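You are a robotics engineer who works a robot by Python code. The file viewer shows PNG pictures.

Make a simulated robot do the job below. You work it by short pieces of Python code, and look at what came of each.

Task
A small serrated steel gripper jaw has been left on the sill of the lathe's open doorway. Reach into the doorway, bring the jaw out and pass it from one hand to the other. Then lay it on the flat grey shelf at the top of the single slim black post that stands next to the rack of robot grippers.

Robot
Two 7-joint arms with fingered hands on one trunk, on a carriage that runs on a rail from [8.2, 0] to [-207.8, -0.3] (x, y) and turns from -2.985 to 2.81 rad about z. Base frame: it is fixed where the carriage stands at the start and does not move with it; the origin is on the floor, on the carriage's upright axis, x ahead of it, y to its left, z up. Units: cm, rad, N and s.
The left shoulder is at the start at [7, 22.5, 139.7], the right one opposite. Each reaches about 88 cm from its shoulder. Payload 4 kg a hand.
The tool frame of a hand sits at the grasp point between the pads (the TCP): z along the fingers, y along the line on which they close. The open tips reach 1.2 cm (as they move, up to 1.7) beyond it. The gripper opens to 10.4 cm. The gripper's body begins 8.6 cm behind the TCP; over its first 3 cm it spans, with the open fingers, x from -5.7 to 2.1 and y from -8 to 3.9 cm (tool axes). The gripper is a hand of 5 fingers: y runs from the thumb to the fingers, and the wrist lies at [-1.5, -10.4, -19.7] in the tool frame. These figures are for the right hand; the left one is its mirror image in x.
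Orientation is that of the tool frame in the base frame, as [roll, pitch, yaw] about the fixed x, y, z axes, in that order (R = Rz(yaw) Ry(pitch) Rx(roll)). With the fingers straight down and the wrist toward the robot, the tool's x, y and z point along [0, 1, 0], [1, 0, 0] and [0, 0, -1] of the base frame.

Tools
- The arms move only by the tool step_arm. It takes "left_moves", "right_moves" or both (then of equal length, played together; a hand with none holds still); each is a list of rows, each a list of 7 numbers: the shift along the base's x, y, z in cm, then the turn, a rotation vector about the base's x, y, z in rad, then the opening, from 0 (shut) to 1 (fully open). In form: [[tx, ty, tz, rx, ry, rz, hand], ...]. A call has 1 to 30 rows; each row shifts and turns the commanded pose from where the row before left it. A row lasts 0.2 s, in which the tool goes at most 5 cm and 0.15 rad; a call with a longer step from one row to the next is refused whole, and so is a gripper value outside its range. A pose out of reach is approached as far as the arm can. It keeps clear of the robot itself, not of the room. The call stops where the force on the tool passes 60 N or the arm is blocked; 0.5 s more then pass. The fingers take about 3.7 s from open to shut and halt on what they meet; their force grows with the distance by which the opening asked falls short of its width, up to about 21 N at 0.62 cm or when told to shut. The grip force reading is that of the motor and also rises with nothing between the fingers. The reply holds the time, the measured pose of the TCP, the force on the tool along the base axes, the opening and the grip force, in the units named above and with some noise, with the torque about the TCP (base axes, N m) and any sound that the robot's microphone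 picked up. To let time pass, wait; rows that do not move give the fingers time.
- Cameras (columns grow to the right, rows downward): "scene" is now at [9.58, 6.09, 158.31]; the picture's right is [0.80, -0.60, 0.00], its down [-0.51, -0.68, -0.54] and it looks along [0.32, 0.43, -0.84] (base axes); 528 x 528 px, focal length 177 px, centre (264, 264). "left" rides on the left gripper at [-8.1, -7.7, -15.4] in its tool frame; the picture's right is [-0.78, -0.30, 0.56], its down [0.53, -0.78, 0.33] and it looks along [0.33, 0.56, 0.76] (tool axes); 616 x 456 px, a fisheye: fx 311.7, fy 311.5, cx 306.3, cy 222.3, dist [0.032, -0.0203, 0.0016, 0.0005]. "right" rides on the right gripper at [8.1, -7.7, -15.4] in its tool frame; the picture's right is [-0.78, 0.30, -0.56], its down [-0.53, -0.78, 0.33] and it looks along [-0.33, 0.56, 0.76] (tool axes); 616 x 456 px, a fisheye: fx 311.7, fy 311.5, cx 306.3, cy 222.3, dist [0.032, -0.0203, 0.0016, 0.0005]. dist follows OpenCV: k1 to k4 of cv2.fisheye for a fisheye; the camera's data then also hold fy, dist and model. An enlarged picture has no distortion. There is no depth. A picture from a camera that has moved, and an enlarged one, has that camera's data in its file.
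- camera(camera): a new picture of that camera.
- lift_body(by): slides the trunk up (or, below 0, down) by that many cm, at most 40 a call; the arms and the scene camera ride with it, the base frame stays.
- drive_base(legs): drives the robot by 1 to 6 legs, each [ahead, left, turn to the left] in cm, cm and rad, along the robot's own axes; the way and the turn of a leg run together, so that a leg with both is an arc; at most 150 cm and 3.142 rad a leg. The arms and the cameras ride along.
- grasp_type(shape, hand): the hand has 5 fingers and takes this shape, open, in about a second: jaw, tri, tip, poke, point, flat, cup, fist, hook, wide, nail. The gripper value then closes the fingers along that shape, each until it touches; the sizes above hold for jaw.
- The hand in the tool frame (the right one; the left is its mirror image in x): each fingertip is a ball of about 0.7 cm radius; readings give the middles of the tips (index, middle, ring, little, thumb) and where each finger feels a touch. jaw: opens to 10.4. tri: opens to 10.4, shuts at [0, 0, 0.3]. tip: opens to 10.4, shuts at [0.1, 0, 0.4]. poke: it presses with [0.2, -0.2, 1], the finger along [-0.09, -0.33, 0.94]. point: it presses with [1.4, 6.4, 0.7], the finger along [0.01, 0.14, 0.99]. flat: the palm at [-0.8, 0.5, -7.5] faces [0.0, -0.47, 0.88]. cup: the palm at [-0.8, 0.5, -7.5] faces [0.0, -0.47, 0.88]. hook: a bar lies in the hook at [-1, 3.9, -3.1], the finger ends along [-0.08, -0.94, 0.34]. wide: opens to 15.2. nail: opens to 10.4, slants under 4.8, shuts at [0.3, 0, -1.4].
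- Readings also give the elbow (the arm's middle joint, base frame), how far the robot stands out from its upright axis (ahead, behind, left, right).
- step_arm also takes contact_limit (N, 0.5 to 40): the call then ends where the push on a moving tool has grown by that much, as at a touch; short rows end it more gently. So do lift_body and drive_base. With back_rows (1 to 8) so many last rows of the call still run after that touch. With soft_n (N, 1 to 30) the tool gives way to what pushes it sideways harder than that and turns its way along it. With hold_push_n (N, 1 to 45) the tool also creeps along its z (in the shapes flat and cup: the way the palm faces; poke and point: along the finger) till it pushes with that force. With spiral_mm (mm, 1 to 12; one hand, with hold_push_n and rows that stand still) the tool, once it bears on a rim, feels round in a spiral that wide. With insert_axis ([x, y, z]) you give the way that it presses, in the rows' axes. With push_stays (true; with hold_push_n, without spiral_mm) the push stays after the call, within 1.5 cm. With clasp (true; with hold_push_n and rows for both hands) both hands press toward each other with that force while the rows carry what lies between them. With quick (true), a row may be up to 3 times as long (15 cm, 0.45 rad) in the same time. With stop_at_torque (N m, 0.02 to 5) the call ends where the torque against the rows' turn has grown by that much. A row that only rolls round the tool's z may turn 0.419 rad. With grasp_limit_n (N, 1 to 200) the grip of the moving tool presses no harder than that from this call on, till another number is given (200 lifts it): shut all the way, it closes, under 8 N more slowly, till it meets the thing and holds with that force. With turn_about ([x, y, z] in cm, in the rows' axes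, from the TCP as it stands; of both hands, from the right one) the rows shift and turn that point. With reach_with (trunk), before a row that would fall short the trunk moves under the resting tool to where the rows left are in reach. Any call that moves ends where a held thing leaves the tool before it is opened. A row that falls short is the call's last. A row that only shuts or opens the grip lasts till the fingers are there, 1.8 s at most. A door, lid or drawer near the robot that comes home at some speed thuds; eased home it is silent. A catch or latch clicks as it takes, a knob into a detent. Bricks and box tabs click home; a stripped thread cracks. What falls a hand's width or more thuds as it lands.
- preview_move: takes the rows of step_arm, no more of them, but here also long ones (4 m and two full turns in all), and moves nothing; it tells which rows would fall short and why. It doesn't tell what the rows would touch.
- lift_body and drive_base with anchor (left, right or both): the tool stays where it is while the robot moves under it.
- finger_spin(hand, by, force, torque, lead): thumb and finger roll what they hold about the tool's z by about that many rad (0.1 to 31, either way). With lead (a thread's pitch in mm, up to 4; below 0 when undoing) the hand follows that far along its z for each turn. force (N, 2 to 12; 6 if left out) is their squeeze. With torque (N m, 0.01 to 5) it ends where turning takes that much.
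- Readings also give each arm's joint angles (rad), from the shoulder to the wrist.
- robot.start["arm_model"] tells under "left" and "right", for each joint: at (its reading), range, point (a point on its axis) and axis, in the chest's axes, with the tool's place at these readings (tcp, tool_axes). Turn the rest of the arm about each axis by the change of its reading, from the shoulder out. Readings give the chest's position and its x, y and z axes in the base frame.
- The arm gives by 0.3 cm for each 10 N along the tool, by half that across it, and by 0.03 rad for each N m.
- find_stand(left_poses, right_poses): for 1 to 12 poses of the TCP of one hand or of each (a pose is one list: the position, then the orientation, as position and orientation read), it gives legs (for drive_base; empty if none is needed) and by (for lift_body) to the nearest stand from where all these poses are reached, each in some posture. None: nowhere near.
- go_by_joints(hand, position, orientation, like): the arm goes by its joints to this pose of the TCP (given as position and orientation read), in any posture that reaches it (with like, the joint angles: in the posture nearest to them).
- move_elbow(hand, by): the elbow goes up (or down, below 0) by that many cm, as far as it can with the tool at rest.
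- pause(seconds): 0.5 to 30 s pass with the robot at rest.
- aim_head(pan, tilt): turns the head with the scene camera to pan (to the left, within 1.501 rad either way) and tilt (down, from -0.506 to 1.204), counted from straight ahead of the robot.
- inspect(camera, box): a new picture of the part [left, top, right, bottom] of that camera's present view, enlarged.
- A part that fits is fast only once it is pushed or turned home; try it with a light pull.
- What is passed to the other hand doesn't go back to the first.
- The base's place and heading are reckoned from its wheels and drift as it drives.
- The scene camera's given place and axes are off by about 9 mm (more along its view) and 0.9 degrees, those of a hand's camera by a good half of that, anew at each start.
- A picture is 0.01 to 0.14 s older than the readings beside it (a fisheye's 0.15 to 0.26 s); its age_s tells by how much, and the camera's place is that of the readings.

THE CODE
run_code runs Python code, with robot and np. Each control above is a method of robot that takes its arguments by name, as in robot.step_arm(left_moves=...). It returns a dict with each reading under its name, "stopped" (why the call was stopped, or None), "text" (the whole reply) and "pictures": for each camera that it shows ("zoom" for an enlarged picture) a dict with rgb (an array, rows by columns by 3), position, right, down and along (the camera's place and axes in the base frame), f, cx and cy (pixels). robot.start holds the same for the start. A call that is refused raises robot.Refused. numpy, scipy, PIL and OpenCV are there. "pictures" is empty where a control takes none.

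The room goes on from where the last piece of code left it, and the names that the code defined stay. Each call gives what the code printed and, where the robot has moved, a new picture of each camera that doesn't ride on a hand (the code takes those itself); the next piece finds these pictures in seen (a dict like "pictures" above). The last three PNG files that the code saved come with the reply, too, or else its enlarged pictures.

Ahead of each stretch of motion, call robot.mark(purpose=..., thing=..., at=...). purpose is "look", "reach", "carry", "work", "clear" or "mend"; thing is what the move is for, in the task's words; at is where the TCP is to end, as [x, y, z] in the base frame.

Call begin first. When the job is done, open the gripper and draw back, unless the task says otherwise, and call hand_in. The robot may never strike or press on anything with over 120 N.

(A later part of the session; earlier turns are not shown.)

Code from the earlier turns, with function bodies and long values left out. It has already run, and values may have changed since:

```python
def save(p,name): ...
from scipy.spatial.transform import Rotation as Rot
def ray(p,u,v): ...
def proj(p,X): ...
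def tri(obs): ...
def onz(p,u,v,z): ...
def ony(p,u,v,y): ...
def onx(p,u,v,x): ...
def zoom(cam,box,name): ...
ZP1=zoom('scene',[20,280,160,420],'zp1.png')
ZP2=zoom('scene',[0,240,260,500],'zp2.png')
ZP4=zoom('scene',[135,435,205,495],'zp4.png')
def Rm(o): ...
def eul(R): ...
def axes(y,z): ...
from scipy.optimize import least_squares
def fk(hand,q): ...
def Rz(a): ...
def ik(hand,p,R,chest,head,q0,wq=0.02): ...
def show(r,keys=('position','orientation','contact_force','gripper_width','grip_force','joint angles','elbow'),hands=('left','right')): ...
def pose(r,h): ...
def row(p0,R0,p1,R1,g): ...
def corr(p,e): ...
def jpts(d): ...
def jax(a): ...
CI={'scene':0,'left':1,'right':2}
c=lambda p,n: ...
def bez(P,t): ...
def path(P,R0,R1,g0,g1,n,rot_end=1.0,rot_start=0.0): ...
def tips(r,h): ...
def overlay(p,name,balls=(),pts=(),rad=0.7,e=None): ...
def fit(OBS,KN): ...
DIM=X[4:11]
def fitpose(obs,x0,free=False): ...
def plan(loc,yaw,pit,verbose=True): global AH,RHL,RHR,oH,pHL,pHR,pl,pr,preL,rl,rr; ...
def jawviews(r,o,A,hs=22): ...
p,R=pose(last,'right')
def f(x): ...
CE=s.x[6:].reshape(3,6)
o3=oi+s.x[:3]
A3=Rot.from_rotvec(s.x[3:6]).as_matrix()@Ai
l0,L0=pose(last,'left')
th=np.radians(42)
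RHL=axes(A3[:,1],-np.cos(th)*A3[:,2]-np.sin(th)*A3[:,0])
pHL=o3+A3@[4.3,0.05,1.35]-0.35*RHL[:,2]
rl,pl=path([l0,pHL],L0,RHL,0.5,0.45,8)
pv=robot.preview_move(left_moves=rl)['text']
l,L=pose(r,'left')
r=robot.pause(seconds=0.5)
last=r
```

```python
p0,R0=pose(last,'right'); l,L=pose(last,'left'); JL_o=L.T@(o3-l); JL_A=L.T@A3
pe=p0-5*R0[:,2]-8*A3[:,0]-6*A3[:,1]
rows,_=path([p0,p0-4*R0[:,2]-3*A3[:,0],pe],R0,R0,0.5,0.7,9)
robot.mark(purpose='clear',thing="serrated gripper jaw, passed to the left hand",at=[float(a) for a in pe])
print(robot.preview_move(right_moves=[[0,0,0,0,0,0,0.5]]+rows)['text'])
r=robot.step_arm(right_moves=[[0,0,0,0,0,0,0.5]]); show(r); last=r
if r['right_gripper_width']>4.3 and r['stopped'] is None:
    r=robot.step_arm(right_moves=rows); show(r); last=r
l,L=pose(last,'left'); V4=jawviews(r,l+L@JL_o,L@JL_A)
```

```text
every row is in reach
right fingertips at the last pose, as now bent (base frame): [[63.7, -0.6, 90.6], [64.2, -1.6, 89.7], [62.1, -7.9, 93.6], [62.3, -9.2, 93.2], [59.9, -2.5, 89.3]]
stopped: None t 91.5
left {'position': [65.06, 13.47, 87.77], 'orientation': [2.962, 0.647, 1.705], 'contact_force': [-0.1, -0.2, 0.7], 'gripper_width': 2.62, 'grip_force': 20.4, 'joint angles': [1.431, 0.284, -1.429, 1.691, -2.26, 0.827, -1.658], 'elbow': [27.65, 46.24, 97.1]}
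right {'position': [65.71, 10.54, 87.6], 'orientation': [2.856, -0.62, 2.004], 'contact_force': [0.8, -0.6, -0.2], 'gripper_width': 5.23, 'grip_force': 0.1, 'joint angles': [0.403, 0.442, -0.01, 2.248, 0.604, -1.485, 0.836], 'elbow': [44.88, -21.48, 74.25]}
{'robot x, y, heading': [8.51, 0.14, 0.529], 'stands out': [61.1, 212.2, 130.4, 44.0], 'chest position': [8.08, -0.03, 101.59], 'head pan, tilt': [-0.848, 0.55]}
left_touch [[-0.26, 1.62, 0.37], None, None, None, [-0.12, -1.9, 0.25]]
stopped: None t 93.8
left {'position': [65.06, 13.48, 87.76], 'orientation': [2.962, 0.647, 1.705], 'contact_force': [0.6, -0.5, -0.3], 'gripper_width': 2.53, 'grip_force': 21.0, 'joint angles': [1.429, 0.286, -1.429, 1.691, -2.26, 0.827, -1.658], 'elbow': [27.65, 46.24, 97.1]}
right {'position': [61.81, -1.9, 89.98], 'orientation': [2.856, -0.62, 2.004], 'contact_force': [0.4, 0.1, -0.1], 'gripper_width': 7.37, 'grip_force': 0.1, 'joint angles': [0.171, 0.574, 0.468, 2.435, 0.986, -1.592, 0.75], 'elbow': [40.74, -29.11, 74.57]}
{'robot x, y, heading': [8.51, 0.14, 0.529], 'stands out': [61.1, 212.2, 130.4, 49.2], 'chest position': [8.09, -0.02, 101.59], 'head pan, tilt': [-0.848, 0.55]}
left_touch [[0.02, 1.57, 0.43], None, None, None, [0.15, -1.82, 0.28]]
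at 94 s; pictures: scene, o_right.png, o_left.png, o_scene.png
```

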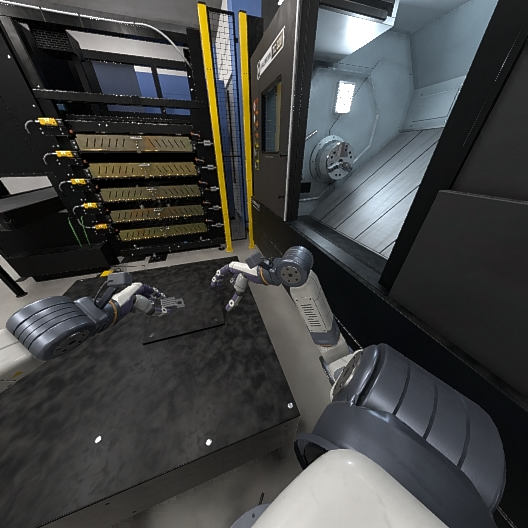

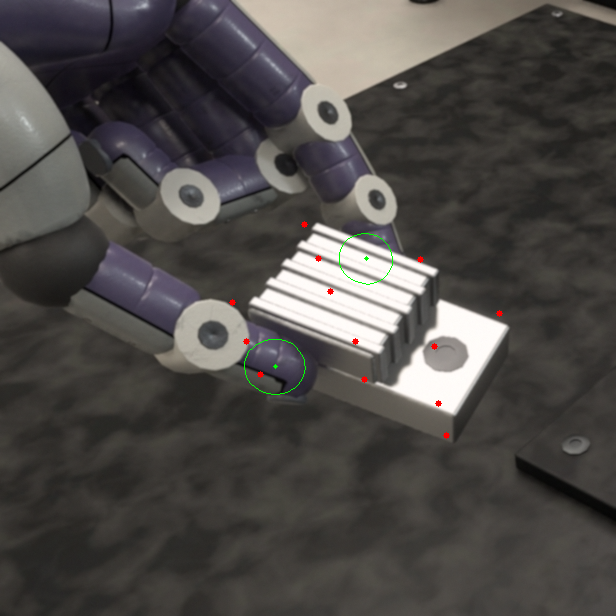

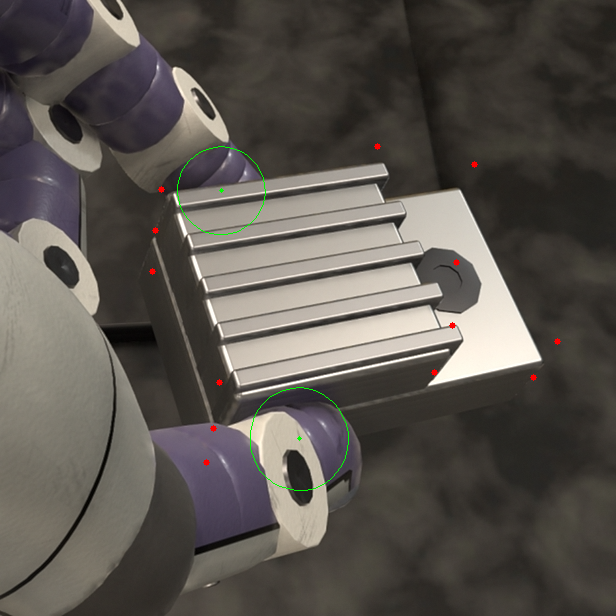

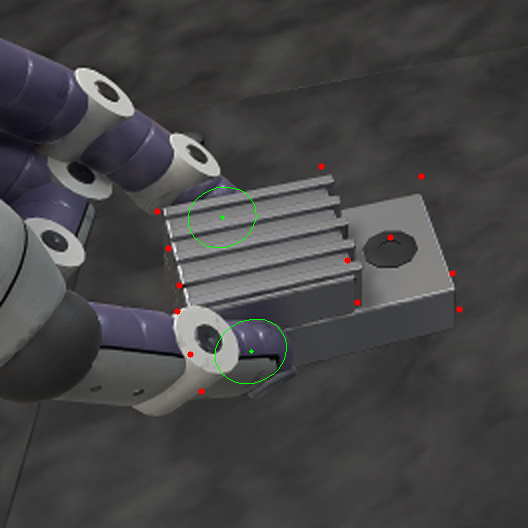

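```python
def fit6(obs,oi,Ai,prior=None):
    P=jpts(DIM)
    def f(x):
        A=Rot.from_rotvec(x[3:6]).as_matrix()@Ai;res=[]
        for cn,pp_,ob,s in obs:
            q=corr(pp_,CE[CI[cn]])
            for k,uv in ob.items(): res+=list((proj(q,oi+x[:3]+A@P[k])-uv)/s)
        return np.array(res)
    s=least_squares(f,np.zeros(6),x_scale='jac'); print('shift',s.x[:3]@Ai,'rot',np.degrees(s.x[3:])@Ai,'rms',np.sqrt(np.mean(s.fun**2)))
    return oi+s.x[:3],Rot.from_rotvec(s.x[3:6]).as_matrix()@Ai
o4,A4=fit6([('right',V4['right'],dict(A=(509,326),B=(455,416),C=(453,441),G=(439,270),H=(383,349),E=(250,301),F=(315,224),I=(446,354)),4),
('left',V4['left'],dict(A=(461,189),B=(543,364),G=(386,164),H=(461,338),E=(238,386),F=(175,190),I=(447,280),K=(141,277),N=(155,238)),3),
('scene',V4['scene'],dict(A=(420,194),B=(454,289),C=(453,326),G=(330,175),H=(361,266),F=(163,210),I=(390,249)),4)],l+L@JL_o,L@JL_A)
JL_o=L.T@(o4-l); JL_A=L.T@A4; print(A4,(tips(last,'left')-o4)@A4)
ql=np.array(last['left_joint angles'])
for hdn in (1.7,1.9,2.1,2.3):
  for yw in (np.pi,np.pi+0.5,np.pi*1.5):
    At=jax(yw); Lt=At@JL_A.T; lt=np.array([-44,49,120])-At@[2.75,0,0]-Lt@JL_o
    q,e,pts=ik('left',lt,Lt,np.array([8.1,0,141.6]),hdn,ql); print(hdn,round(yw,2),q,round(e,2),pts[3],round(np.linalg.norm(pts[5]-pts[1]),1))
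robot.mark(purpose='carry',thing="serrated gripper jaw, to the grey shelf on the black post",at=[-45,49,122])
r=robot.lift_body(by=40); show(r); last=r
```

```text
shift [ 0.16  0.11 -0.8 ] rot [-0.08  7.89  1.54] rms 1.2752498741375284
[[-0.29  0.95 -0.09]
 [ 0.93  0.26 -0.24]
 [ 0.21  0.15  0.97]] [[ 4.32  2.12  1.56]
 [ 9.74  0.14  4.9 ]
 [11.27  0.01  4.16]
 [12.41 -0.1   3.53]
 [ 4.47 -2.09  1.53]]
1.7 3.14 [ 0.49  0.87  0.22  1.3  -1.57  1.59 -3.  ] 5.23 [-42.69  12.44 123.46] 54.9
1.7 3.64 [ 2.36  1.61 -2.57  1.59 -0.8   0.53 -3.  ] 0.37 [-48.99   0.73 140.29] 49.1
1.7 4.71 [ 1.26  1.52 -1.53  2.19 -2.81  1.24 -0.41] 0.0 [-49.15   3.34 140.49] 33.9
1.9 3.14 [ 0.79  0.74 -0.18  1.2  -1.57  1.5  -3.  ] 5.92 [-43.2   10.36 125.21] 56.7
1.9 3.64 [ 0.83  1.17 -0.8   1.46 -1.22  0.74 -2.79] 0.0 [-48.35   0.37 132.86] 51.9
1.9 4.71 [ 1.14  1.18 -1.33  2.06 -2.81  1.3  -0.56] 0.0 [-48.88   2.42 135.84] 37.5
2.1 3.14 [ 1.    0.55 -0.47  1.09 -1.57  1.42 -3.  ] 7.32 [-42.54   8.31 127.19] 58.6
2.1 3.64 [ 0.99  0.8  -0.81  1.28 -1.42  0.89 -2.78] 0.0 [-45.84   1.34 129.12] 55.4
2.1 4.71 [ 1.12  0.85 -1.25  1.9  -2.84  1.31 -0.71] 0.0 [-46.78   1.37 131.8 ] 41.8
2.3 3.14 [ 1.13  0.33 -0.67  0.97 -1.57  1.34 -3.  ] 9.38 [-40.76   6.16 129.18] 60.3
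2.3 3.64 [ 1.11  0.45 -0.85  1.02 -1.48  0.98 -2.89] 0.0 [-42.41   2.65 128.93] 59.5
2.3 4.71 [ 1.17  0.54 -1.27  1.71 -2.85  1.25 -0.82] 0.0 [-43.8    0.39 130.25] 46.4
stopped: None t 99.3
left {'position': [64.99, 13.46, 127.63], 'orientation': [2.962, 0.647, 1.705], 'contact_force': [0.6, 0.1, -2.7], 'gripper_width': 2.53, 'grip_force': 21.0, 'joint angles': [1.428, 0.284, -1.429, 1.691, -2.262, 0.827, -1.658], 'elbow': [27.81, 46.24, 137.32]}
right {'position': [61.98, -1.98, 129.97], 'orientation': [2.855, -0.618, 2.005], 'contact_force': [0.6, 0.2, 1.2], 'gripper_width': 7.37, 'grip_force': 0.1, 'joint angles': [0.175, 0.564, 0.466, 2.433, 0.979, -1.599, 0.744], 'elbow': [40.67, -28.86, 114.14]}
{'robot x, y, heading': [8.51, 0.14, 0.529], 'stands out': [61.1, 212.2, 130.4, 48.9], 'chest position': [8.22, 0.01, 141.7], 'head pan, tilt': [-0.848, 0.55]}
left_touch [[0.08, 1.63, 0.34], None, None, None, [0.0, -1.85, 0.36]]
at 99 s; pictures: scene
```

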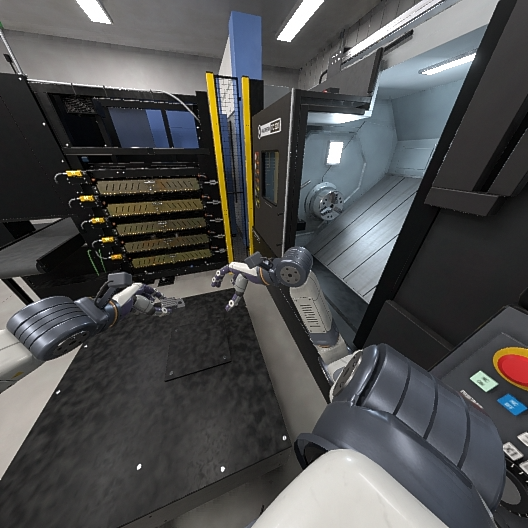

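```python
cz=lambda p:corr(p,CE[0])
b=[onz(cz(ZP4),*uv,1.0) for uv in [(179,346),(243,343),(273,263)]]; print(b)
print('top via x',onx(cz(ZP1),39,236,b[0][0]),'via y',ony(cz(ZP1),39,236,b[0][1]))
yc=(b[1][1]+b[2][1])/2
print('vice',ony(cz(ZP1),418,146,yc+3),ony(cz(ZP1),378,190,yc-2),'sensor',ony(cz(ZP1),165,172,yc+3))
print('rack',onx(cz(ZP2),400,190,-15),onx(cz(ZP2),442,63,-14))
for z in (118,120,122,124): print(z,[onz(cz(ZP1),*uv,z) for uv in [(76,265),(314,251),(379,172),(163,181)]])
for bx,hdn in ((-20,1.571),(-30,1.571),(-40,1.571),(-30,1.85)):
    At=jax(np.pi); Lt=At@JL_A.T; lt=np.array([-44,49,121])-At@[2.75,0,0]-Lt@JL_o
    q,e,pts=ik('left',lt,Lt,np.array([bx,0,141.6]),hdn,ql); print(bx,hdn,q,round(e,2),pts[3],pts[5],round(np.linalg.norm(pts[5]-pts[1]),1))
```

```text
[array([-53.44,  46.33,   1.  ]), array([-48.5 ,  46.17,   1.  ]), array([-47.83,  50.39,   1.  ])]
top via x [-53.44  46.3  120.54] via y [-53.48  46.33 120.51]
vice [-30.04  51.28 122.61] [-29.56  46.28 123.52] sensor [-49.19  51.28 121.06]
rack [-15.    56.61 108.73] [-14.    97.1  110.52]
118 [array([-51.93,  45.75, 118.  ]), array([-35.85,  45.89, 118.  ]), array([-35.82,  53.21, 118.  ]), array([-52.66,  53.3 , 118.  ])]
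120 [array([-49.27,  44.19, 120.  ]), array([-33.93,  44.32, 120.  ]), array([-33.9,  51.3, 120. ]), array([-49.97,  51.39, 120.  ])]
122 [array([-46.61,  42.62, 122.  ]), array([-32.01,  42.74, 122.  ]), array([-31.98,  49.39, 122.  ]), array([-47.28,  49.47, 122.  ])]
124 [array([-43.95,  41.05, 124.  ]), array([-30.09,  41.17, 124.  ]), array([-30.06,  47.48, 124.  ]), array([-44.58,  47.56, 124.  ])]
-20 1.571 [ 1.2   1.51 -1.42  2.02 -1.09  0.45 -2.74] 0.0 [-76.3   11.03 140.37] [-62.19  39.2  134.44] 38.4
-30 1.571 [ 1.29  1.32 -1.5   2.17 -1.83  0.42 -1.94] 0.0 [-84.93  17.03 138.82] [-62.19  39.2  134.44] 34.4
-40 1.571 [ 1.18  1.04 -1.38  2.22 -2.32  0.64 -1.44] 0.0 [-90.78  24.71 134.79] [-62.19  39.2  134.44] 33.0
-30 1.85 [ 1.22  0.87 -1.36  1.95 -1.74  0.57 -2.1 ] 0.0 [-83.37  15.14 134.  ] [-62.19  39.2  134.44] 40.3
at 99 s; pictures: none, as the robot has not moved
```

```python
robot.mark(purpose='carry',thing="serrated gripper jaw, to the grey shelf on the black post",at=[-44,48.4,121.2])
r=robot.drive_base(legs=[[0,0,1.571-0.527]]); show(r,hands=['left']); last=r
if r['stopped'] is None and r['stands out'][1]<32:
    r=robot.drive_base(legs=[[0,37,0]]); show(r); last=r
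r=robot.aim_head(pan=0.25,tilt=0.8); last=r
HL=robot.camera(camera='left')['pictures']['left']; save(HL,'left.png')
HR=robot.camera(camera='right')['pictures']['right']; save(HR,'right.png')
```

```text
stopped: None t 102.5
left {'position': [25.15, 55.92, 127.68], 'orientation': [2.959, 0.648, 2.748], 'contact_force': [-0.2, -0.7, -2.2], 'gripper_width': 2.53, 'grip_force': 20.8, 'joint angles': [1.429, 0.286, -1.429, 1.691, -2.26, 0.827, -1.658], 'elbow': [-22.24, 39.89, 137.53]}
{'robot x, y, heading': [8.1, -0.05, 1.573], 'stands out': [61.1, 22.8, 238.0, 49.0], 'chest position': [8.23, 0.02, 141.7], 'head pan, tilt': [-0.848, 0.55]}
left_touch [[-0.11, 1.58, 0.4], None, None, None, [0.08, -1.79, 0.34]]
stopped: None t 105.1
left {'position': [-11.99, 55.86, 127.7], 'orientation': [2.961, 0.647, 2.747], 'contact_force': [1.1, 0.2, -2.0], 'gripper_width': 2.53, 'grip_force': 20.9, 'joint angles': [1.429, 0.286, -1.429, 1.691, -2.26, 0.827, -1.658], 'elbow': [-59.22, 39.76, 137.37]}
right {'position': [-0.45, 45.43, 129.95], 'orientation': [2.858, -0.621, 3.047], 'contact_force': [-0.1, 0.0, 0.2], 'gripper_width': 7.37, 'grip_force': 0.1, 'joint angles': [0.175, 0.565, 0.469, 2.435, 0.983, -1.6, 0.745], 'elbow': [12.13, 13.73, 114.24]}
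{'robot x, y, heading': [-29.4, -0.07, 1.572], 'stands out': [61.1, 22.8, 200.5, 59.5], 'chest position': [-28.99, 0.03, 141.72], 'head pan, tilt': [-0.848, 0.55]}
left_touch [[0.0, 1.62, 0.36], None, None, None, [0.01, -1.78, 0.29]]
at 107 s; pictures: scene, left.png, right.png
```

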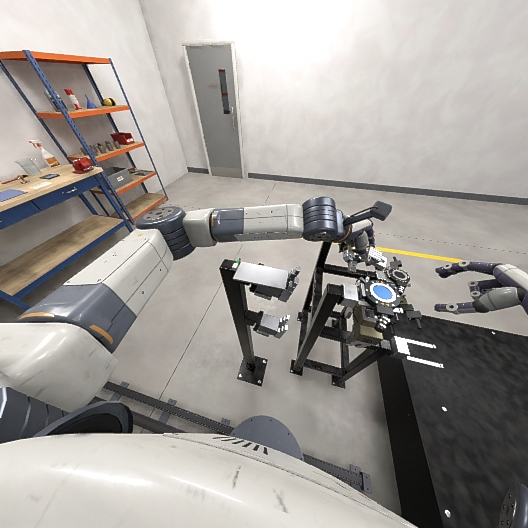

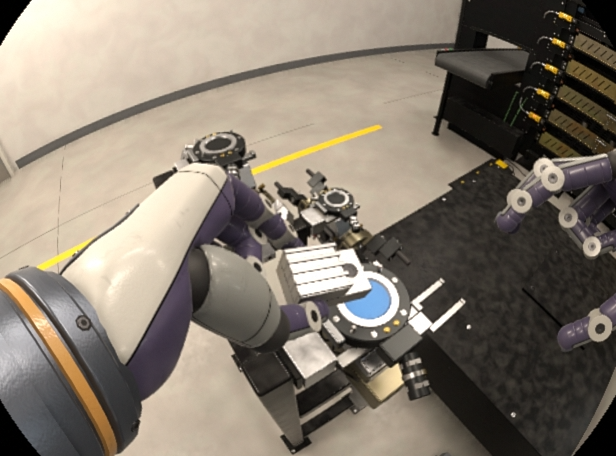

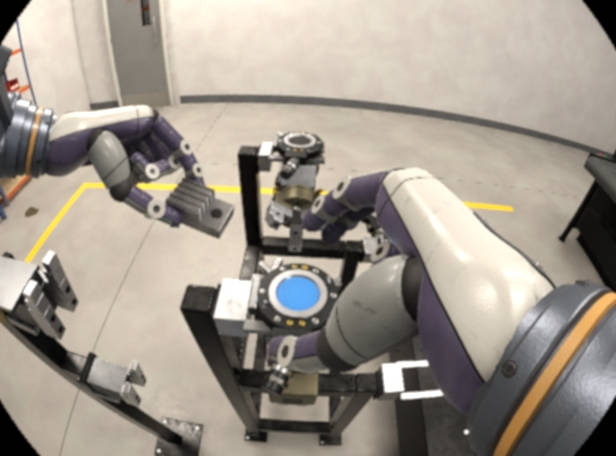

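```python
S6=seen['scene']
ZP5=zoom('scene',[215,235,305,325],'zp5.png')
ZJr=zoom('right',[135,155,245,265],'zjr.png')
ZJl=robot.inspect(camera='left',box=[250,205,390,345])['pictures']['zoom']
l,L=pose(last,'left'); overlay(ZJl,'o_left.png',tips(last,'left')[[0,4]],[l+L@(JL_o+JL_A@v) for v in jpts(DIM).values()],e=CE[1])
```

```text
at 107 s; pictures: zp5.png, zjr.png, o_left.png
```

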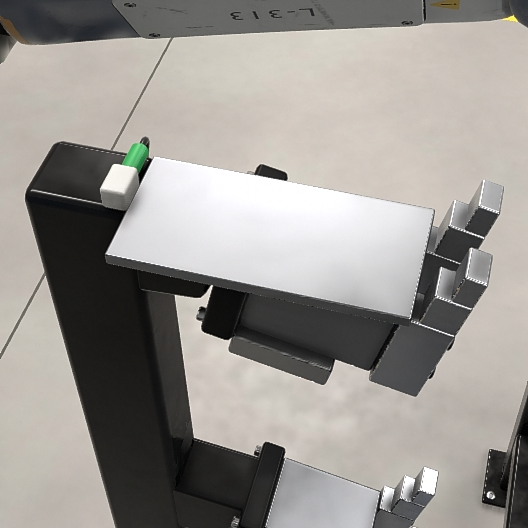

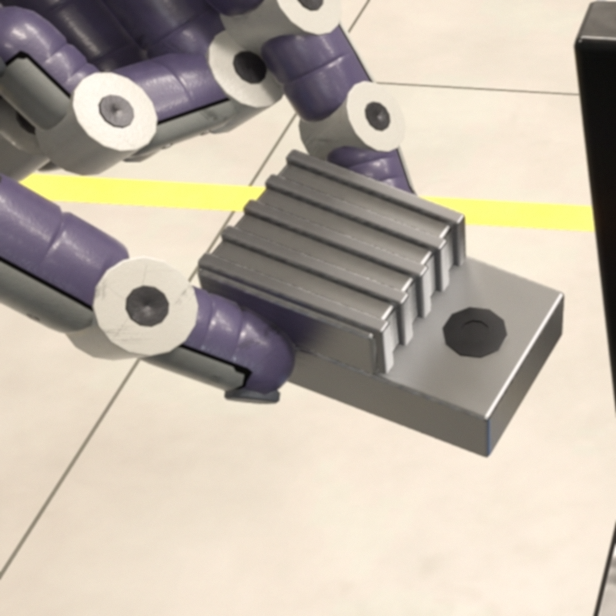

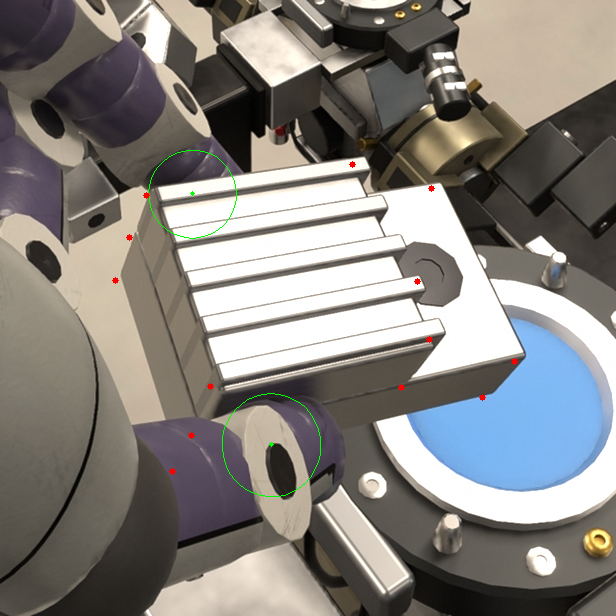

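```python
o5,A5=fit6([('right',ZJr,dict(A=(564,293),B=(487,419),C=(488,457),G=(464,215),H=(383,326),E=(203,256),F=(294,151),I=(476,332),J=(380,374)),4),
('left',ZJl,dict(A=(440,183),B=(525,355),C=(498,393),G=(367,157),H=(445,333),E=(220,384),F=(156,186),I=(429,274),K=(122,274),N=(136,235)),3)],l+L@JL_o,L@JL_A)
print(A5,(tips(last,'left')-o5)@A5)
ZP6=zoom('right',[0,240,90,345],'zp6.png')
C=[]
for a,b_ in zip([(76,265),(314,251),(379,172),(163,181),(418,150),(376,202),(39,236)],[(105,255),(410,318),(434,210),(155,157),(490,197),(477,266),(25,196)]):
    x_,e_=tri([(cz(ZP1),*a),(cz(ZP5),*b_)]);C.append(x_);print(x_,e_,proj(corr(ZP6,CE[2]),x_))
C=np.array(C)
```

```text
shift [-0.01 -0.12  0.42] rot [0.88 0.23 0.39] rms 1.0914787134531234
[[-0.95  0.25  0.17]
 [ 0.21  0.96 -0.19]
 [ 0.21  0.14  0.97]] [[ 4.31  2.25  1.16]
 [ 9.76  0.26  4.44]
 [11.29  0.15  3.69]
 [12.42  0.05  3.06]
 [ 4.49 -2.    1.08]]
[-48.52  43.72 120.55] [0.02, 0.02] [-381.78  340.41]
[-33.28  43.76 120.66] [0.02, 0.02] [145.13 363.46]
[-33.29  50.7  120.65] [0.02, 0.02] [354.27 175.32]
[-48.11  50.04 121.37] [0.03, 0.03] [-111.41  154.85]
[-30.64  51.66 121.6 ] [0.15, 0.15] [433.34 141.6 ]
[-30.69  46.78 121.73] [0.03, 0.03] [302.91 258.06]
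[-54.38  46.85 119.89] [0.0, 0.0] [-387.09  249.81]
at 107 s; pictures: zp6.png
```

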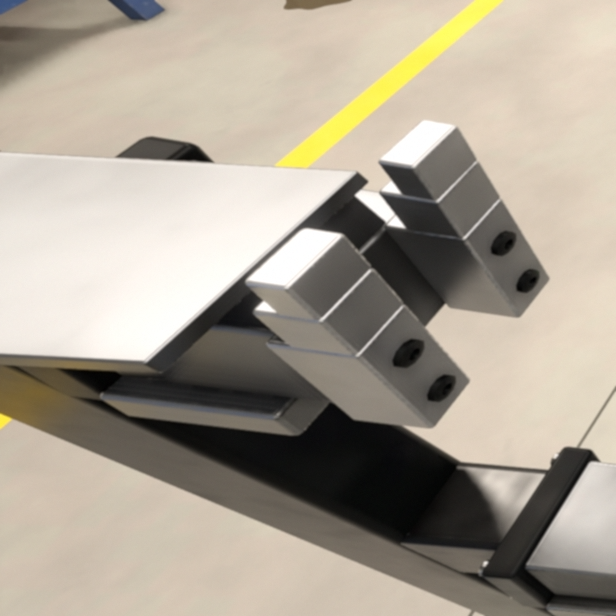

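```python
x_,e_=tri([(corr(ZJr,CE[2]),115,110),(corr(ZJl,CE[1]),41,260)]); print('mid DIP hub',(x_-l)@L,e_,(x_-o5)@A5, last['left_fingertips'])
print('sensor',tri([(cz(ZP1),119,205),(cz(ZP5),119,176)]),tri([(cz(ZP1),150,184),(cz(ZP5),135,153)]))
ZK=zoom('right',[40,85,240,260],'zk.png')
ZK2=zoom('scene',[325,205,400,280],'zk2.png')
```

```text
mid DIP hub [-0.09 -0.45 -4.07] [0.04, 0.04] [ 7.72 -0.07  4.05] [[0.01, 1.95, 0.36], [0.93, -0.18, -5.89], [2.48, -0.34, -6.58], [3.69, -0.48, -7.04], [0.06, -2.3, 0.35]]
sensor (array([-49.44,  48.15, 121.31]), [0.09, 0.09]) (array([-49.37,  50.26, 121.01]), [0.06, 0.06])
at 107 s; pictures: zk.png, zk2.png
```

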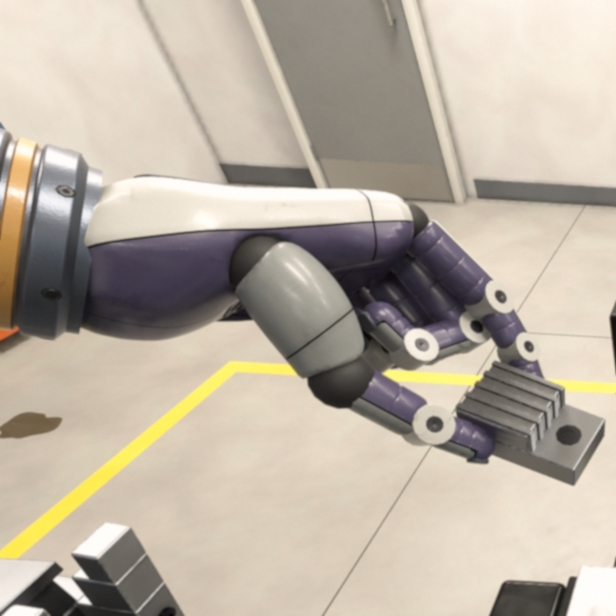

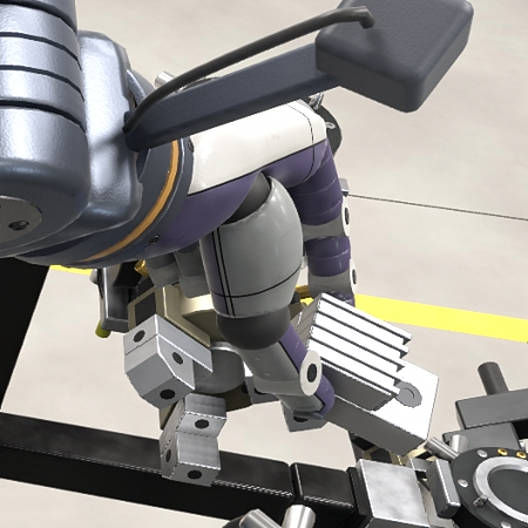

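```python
JL_o=L.T@(o5-l); JL_A=L.T@A5
At=Rot.from_rotvec([0,np.radians(3),0]).as_matrix()@jax(np.pi); print(At)
Lt=At@JL_A.T; ot=np.array([-35.85,47.2,120.62]); lt=ot-Lt@JL_o; print(lt)
hov=lt+[0,0,1.8]
rl,pl=path([l,[-33,50,129],[lt[0],lt[1],128.5],hov],L,Lt,0,0,18,rot_end=0.8)
pv=robot.preview_move(left_moves=rl)['text']; print(pv)
ql=np.array(last['left_joint angles']); ch=np.array(last['chest position'])
for p_,R_ in pl[1::2]:
    ql,e,pts=ik('left',p_,R_,ch,1.571,ql); print(p_,p_+R_@JL_o,p_+R_@[5,1,-5],ql,pts[3],pts[5])
if pv.startswith('every'):
    robot.mark(purpose='carry',thing="serrated gripper jaw, to the grey shelf on the black post",at=[float(a) for a in lt])
    r=robot.step_arm(left_moves=rl); show(r,hands=['left']); last=r
    l,L=pose(last,'left'); JP=[l+L@(JL_o+JL_A@v) for v in jpts(DIM).values()]
    SH=[np.array(a) for a in [(-48.5,43.75,120.62),(-33.3,43.75,120.62),(-33.3,50.7,120.62),(-48.5,50.7,120.62)]]
    W1=robot.inspect(camera='left',box=[210,150,470,410])['pictures']['zoom']; overlay(W1,'o_left.png',[],JP+SH,e=CE[1])
    W2=robot.inspect(camera='scene',box=[215,225,305,315])['pictures']['zoom']; overlay(W2,'o_scene.png',[],JP+SH,e=CE[0])
    W3=robot.inspect(camera='right',box=[0,215,75,300])['pictures']['zoom']; overlay(W3,'o_right.png',[],JP+SH,e=CE[2])
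```

```text
[[-1.    0.    0.05]
 [ 0.    1.    0.  ]
 [ 0.05 -0.    1.  ]]
[-40.42  47.5  122.24]
every row is in reach
left fingertips at the last pose, as now bent (base frame): [[-40.0, 49.4, 123.9], [-45.3, 47.3, 127.5], [-46.9, 47.2, 126.8], [-48.1, 47.1, 126.2], [-40.3, 45.1, 123.8]]
[-13.35  55.63 127.74] [ -9.21  54.62 125.42] [-19.87  58.36 128.74] [ 1.42  0.31 -1.43  1.72 -2.27  0.84 -1.64] [-60.46  39.72 137.2 ] [-29.52  47.3  140.77]
[-16.03  54.86 127.9 ] [-11.82  53.92 125.66] [-22.63  57.43 128.75] [ 1.41  0.39 -1.41  1.81 -2.27  0.85 -1.6 ] [-63.11  38.86 136.91] [-32.18  46.33 140.83]
[-20.35  53.6  128.12] [-16.05  52.79 126.02] [-27.08  55.91 128.73] [ 1.39  0.53 -1.39  1.94 -2.27  0.87 -1.56] [-67.27  37.02 136.58] [-36.45  44.76 140.89]
[-25.01  52.24 128.29] [-20.62  51.56 126.33] [-31.85  54.24 128.63] [ 1.36  0.67 -1.36  2.06 -2.25  0.86 -1.52] [-71.59  34.35 136.46] [-41.05  43.04 140.88]
[-29.67  50.85 128.3 ] [-25.2   50.32 126.48] [-36.6   52.54 128.39] [ 1.34  0.83 -1.34  2.16 -2.21  0.83 -1.5 ] [-75.67  30.91 136.63] [-45.62  41.3  140.74]
[-34.31  49.44 128.01] [-29.77  49.06 126.33] [-41.31  50.8  127.86] [ 1.31  0.99 -1.33  2.24 -2.16  0.78 -1.51] [-79.34  26.67 137.08] [-50.16  39.54 140.31]
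[-38.46  48.14 126.94] [-33.9   47.83 125.33] [-45.49  49.37 126.69] [ 1.28  1.15 -1.34  2.28 -2.1   0.69 -1.58] [-82.1   22.26 137.71] [-54.26  38.09 139.19]
[-40.28  47.55 125.01] [-35.71  47.25 123.4 ] [-47.31  48.78 124.76] [ 1.24  1.21 -1.36  2.29 -2.11  0.62 -1.62] [-83.05  20.18 137.66] [-56.07  37.51 137.26]
[-40.42  47.5  124.04] [-35.85  47.2  122.42] [-47.45  48.73 123.79] [ 1.22  1.22 -1.37  2.28 -2.14  0.6  -1.62] [-83.08  20.01 137.37] [-56.21  37.46 136.29]
stopped: None t 111.3
left {'position': [-40.51, 47.46, 124.14], 'orientation': [3.126, 0.824, 3.1], 'contact_force': [0.8, 0.6, -2.7], 'gripper_width': 2.53, 'grip_force': 20.7, 'joint angles': [1.197, 1.216, -1.351, 2.281, -2.138, 0.599, -1.627], 'elbow': [-82.96, 19.85, 137.1]}
{'robot x, y, heading': [-29.55, -0.16, 1.568], 'stands out': [52.1, 22.8, 200.5, 59.6], 'chest position': [-29.41, 0.07, 141.74], 'head pan, tilt': [0.248, 0.798]}
left_touch [[0.02, 1.59, 0.43], None, None, None, [0.02, -1.84, 0.33]]
at 111 s; pictures: scene, o_left.png, o_scene.png, o_right.png
```

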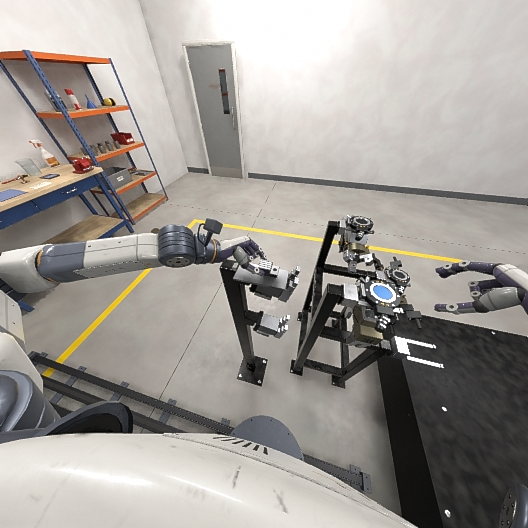

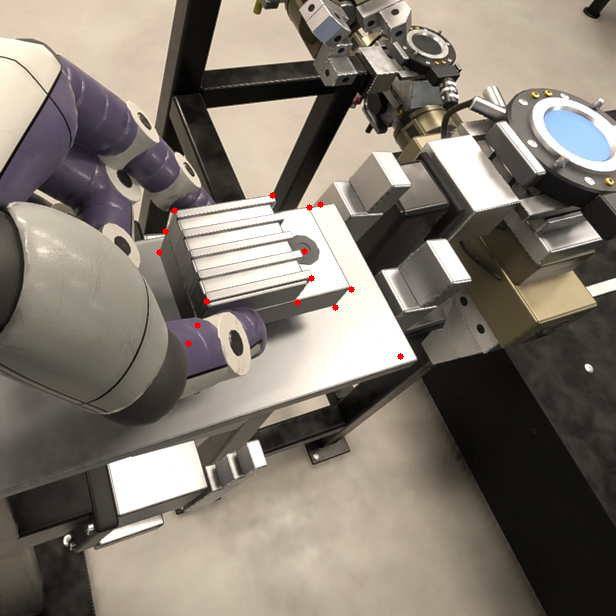

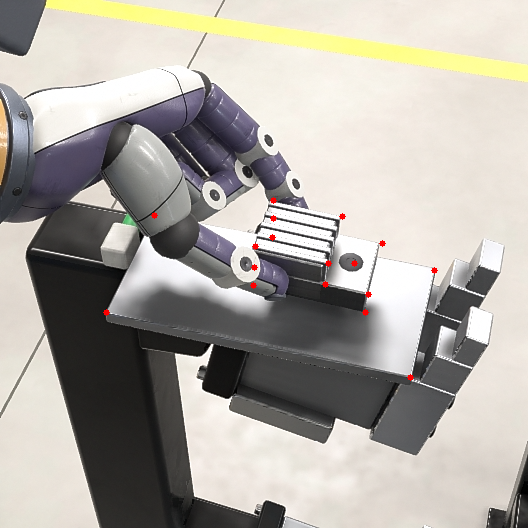

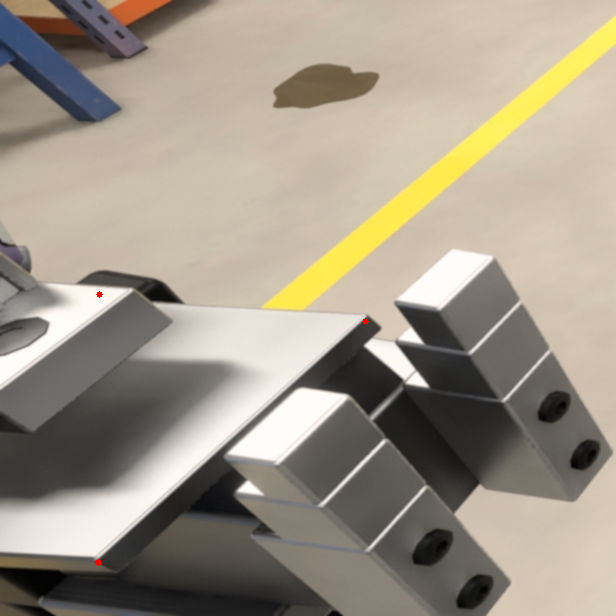

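```python
print(tri([(corr(W1,CE[1]),416,362),(cz(W2),410,377),(corr(W3,CE[2]),99,560)]),tri([(corr(W1,CE[1]),331,204),(cz(W2),434,269),(corr(W3,CE[2]),368,315)]))
r=robot.step_arm(left_moves=[[0,0,-0.4,0,0,0,0]]*3+[[0,0,-0.15,0,0,0,0]]*9,contact_limit=3); show(r,hands=['left']); last=r; print(r['left_ft_torque'],r['left_fingertips'])
def looks():
    global W1,W2,W3
    W1=zoom('left',[230,180,430,380],'o_left.png'); W2=zoom('scene',[225,235,295,305],'o_scene.png'); W3=zoom('right',[0,225,65,310],'o_right.png')
looks()
```

```text
(array([-33.1 ,  43.51, 120.91]), [0.23, 0.2, 0.21]) (array([-33.11,  50.55, 120.88]), [0.17, 0.2, 0.18])
stopped: stopped in row 8 (left hand): the force on the tool changed by as much as was asked; the commanded pose now lies on the row's line, as far along as the tool got t 113.4
left {'position': [-40.22, 47.49, 122.6], 'orientation': [3.126, 0.824, 3.1], 'contact_force': [0.5, -0.6, -1.3], 'gripper_width': 2.51, 'grip_force': 20.5, 'joint angles': [1.157, 1.21, -1.358, 2.271, -2.189, 0.574, -1.614], 'elbow': [-82.98, 19.91, 136.37]}
{'robot x, y, heading': [-29.55, -0.16, 1.568], 'stands out': [52.1, 22.8, 200.5, 59.6], 'chest position': [-29.4, 0.05, 141.74], 'head pan, tilt': [0.248, 0.798]}
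left_touch [[0.04, 1.61, 0.36], None, None, None, [-0.05, -1.77, 0.2]]
[0.03, 0.04, -0.01] [[0.01, 1.95, 0.36], [0.93, -0.18, -5.89], [2.48, -0.34, -6.58], [3.69, -0.48, -7.04], [-0.03, -2.32, 0.33]]
at 113 s; pictures: scene, o_left.png, o_scene.png, o_right.png
```

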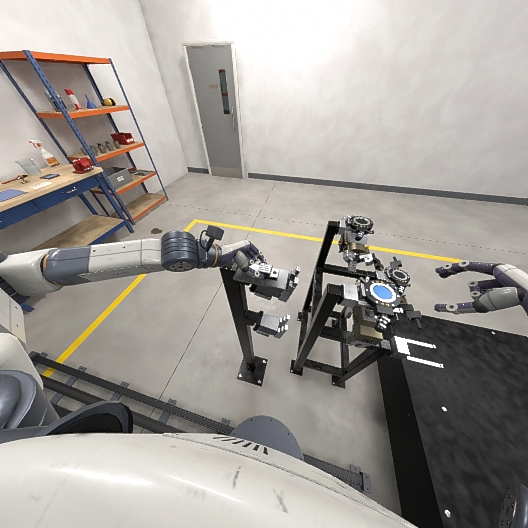

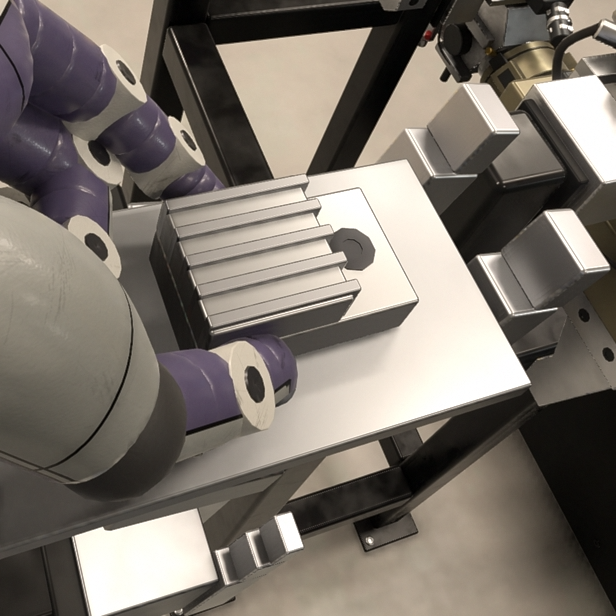

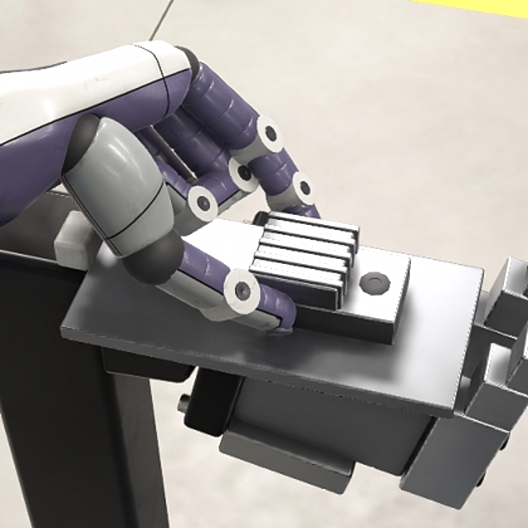

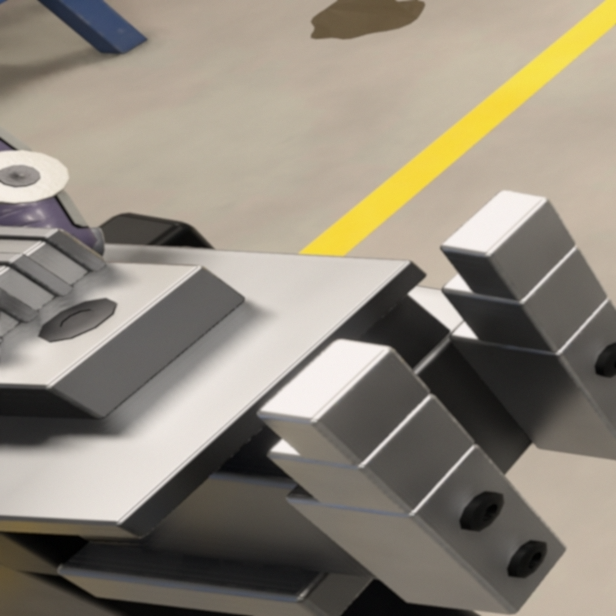

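```python
r=robot.step_arm(left_moves=[[0,0,-0.11,0,0,0,0]]*2); show(r,hands=['left'],keys=('position','contact_force'))
l,L=pose(r,'left'); le=l+[-7,-9,11]
rl,_=path([l,l+[-2,0,7],le],L,L,0.45,0.8,10)
robot.mark(purpose='clear',thing="serrated gripper jaw on the grey shelf",at=[float(a) for a in le])
r=robot.step_arm(left_moves=[[0,0,0,0,0,0,0.45]]); show(r,hands=['left']); last=r
pv=robot.preview_move(left_moves=rl)['text']; print(pv)
if r['left_gripper_width']>4.2 and r['stopped'] is None and pv.startswith('every'):
    r=robot.step_arm(left_moves=rl); show(r); last=r
looks()
```

```text
stopped: None t 113.9
left {'position': [-40.25, 47.45, 122.49], 'contact_force': [-1.0, 1.4, 0.5]}
{'robot x, y, heading': [-29.56, -0.16, 1.568], 'stands out': [52.1, 22.8, 200.5, 59.6], 'chest position': [-29.43, 0.04, 141.75], 'head pan, tilt': [0.248, 0.798]}
left_touch [[0.0, 1.63, 0.33], None, None, None, [-0.05, -1.81, 0.31]]
stopped: None t 116.0
left {'position': [-40.41, 47.48, 122.43], 'orientation': [3.126, 0.824, 3.1], 'contact_force': [0.3, 0.6, -0.4], 'gripper_width': 4.7, 'grip_force': 0.1, 'joint angles': [1.15, 1.208, -1.358, 2.269, -2.197, 0.571, -1.611], 'elbow': [-82.95, 19.73, 136.49]}
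{'robot x, y, heading': [-29.55, -0.16, 1.568], 'stands out': [52.8, 22.8, 200.5, 59.6], 'chest position': [-29.4, 0.04, 141.75], 'head pan, tilt': [0.248, 0.798]}
every row is in reach
left fingertips at the last pose, as now bent (base frame): [[-47.0, 41.5, 133.1], [-51.5, 38.1, 136.0], [-53.1, 37.9, 135.4], [-54.4, 37.8, 134.9], [-47.3, 35.2, 133.1]]
stopped: None t 118.4
left {'position': [-47.34, 38.48, 133.36], 'orientation': [3.126, 0.824, 3.1], 'contact_force': [0.0, -0.1, 0.1], 'gripper_width': 8.3, 'grip_force': 0.1, 'joint angles': [1.347, 1.667, -1.189, 2.506, -1.499, 0.642, -2.004], 'elbow': [-85.97, 5.73, 142.55]}
right {'position': [-0.7, 45.49, 130.0], 'orientation': [2.855, -0.619, 3.048], 'contact_force': [0.4, -0.2, -0.2], 'gripper_width': 7.37, 'grip_force': 0.0, 'joint angles': [0.175, 0.565, 0.469, 2.435, 0.983, -1.6, 0.745], 'elbow': [12.16, 13.63, 114.14]}
{'robot x, y, heading': [-29.55, -0.16, 1.568], 'stands out': [51.2, 22.8, 200.5, 59.6], 'chest position': [-29.41, 0.06, 141.75], 'head pan, tilt': [0.248, 0.798]}
at 118 s; pictures: scene, o_left.png, o_scene.png, o_right.png
```

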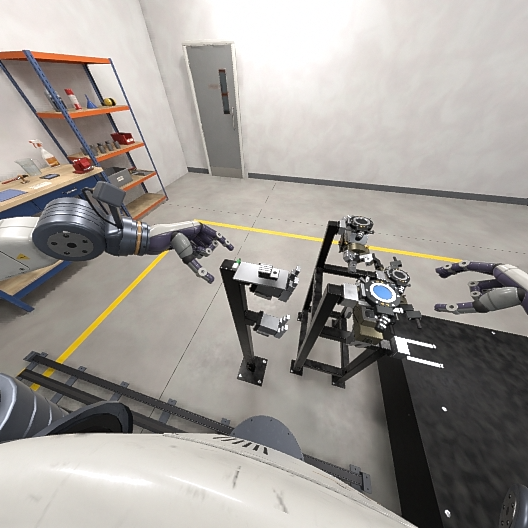

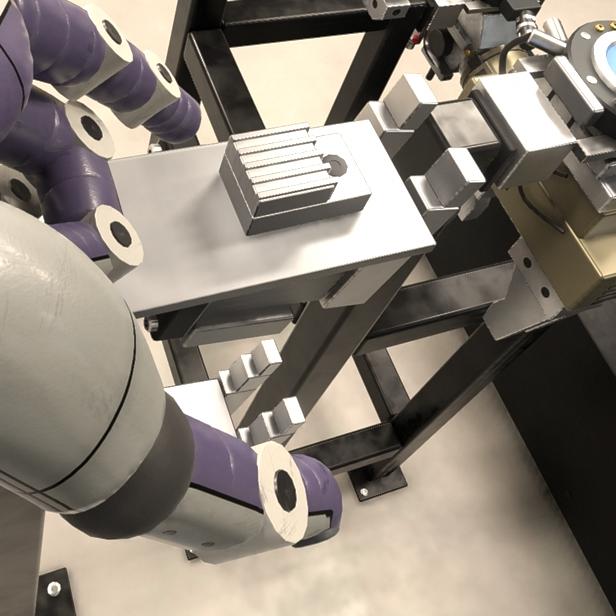

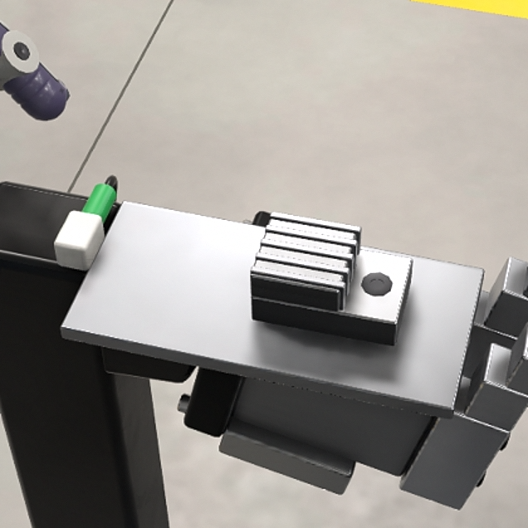

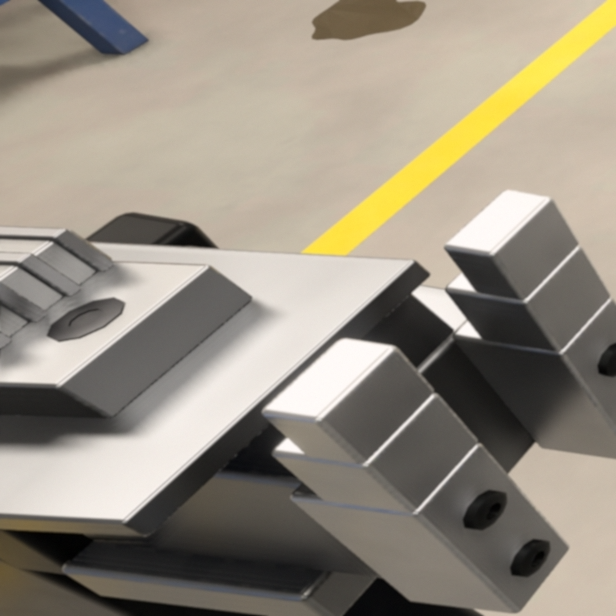

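Request:
hand_in()

```text
Handed in.
```

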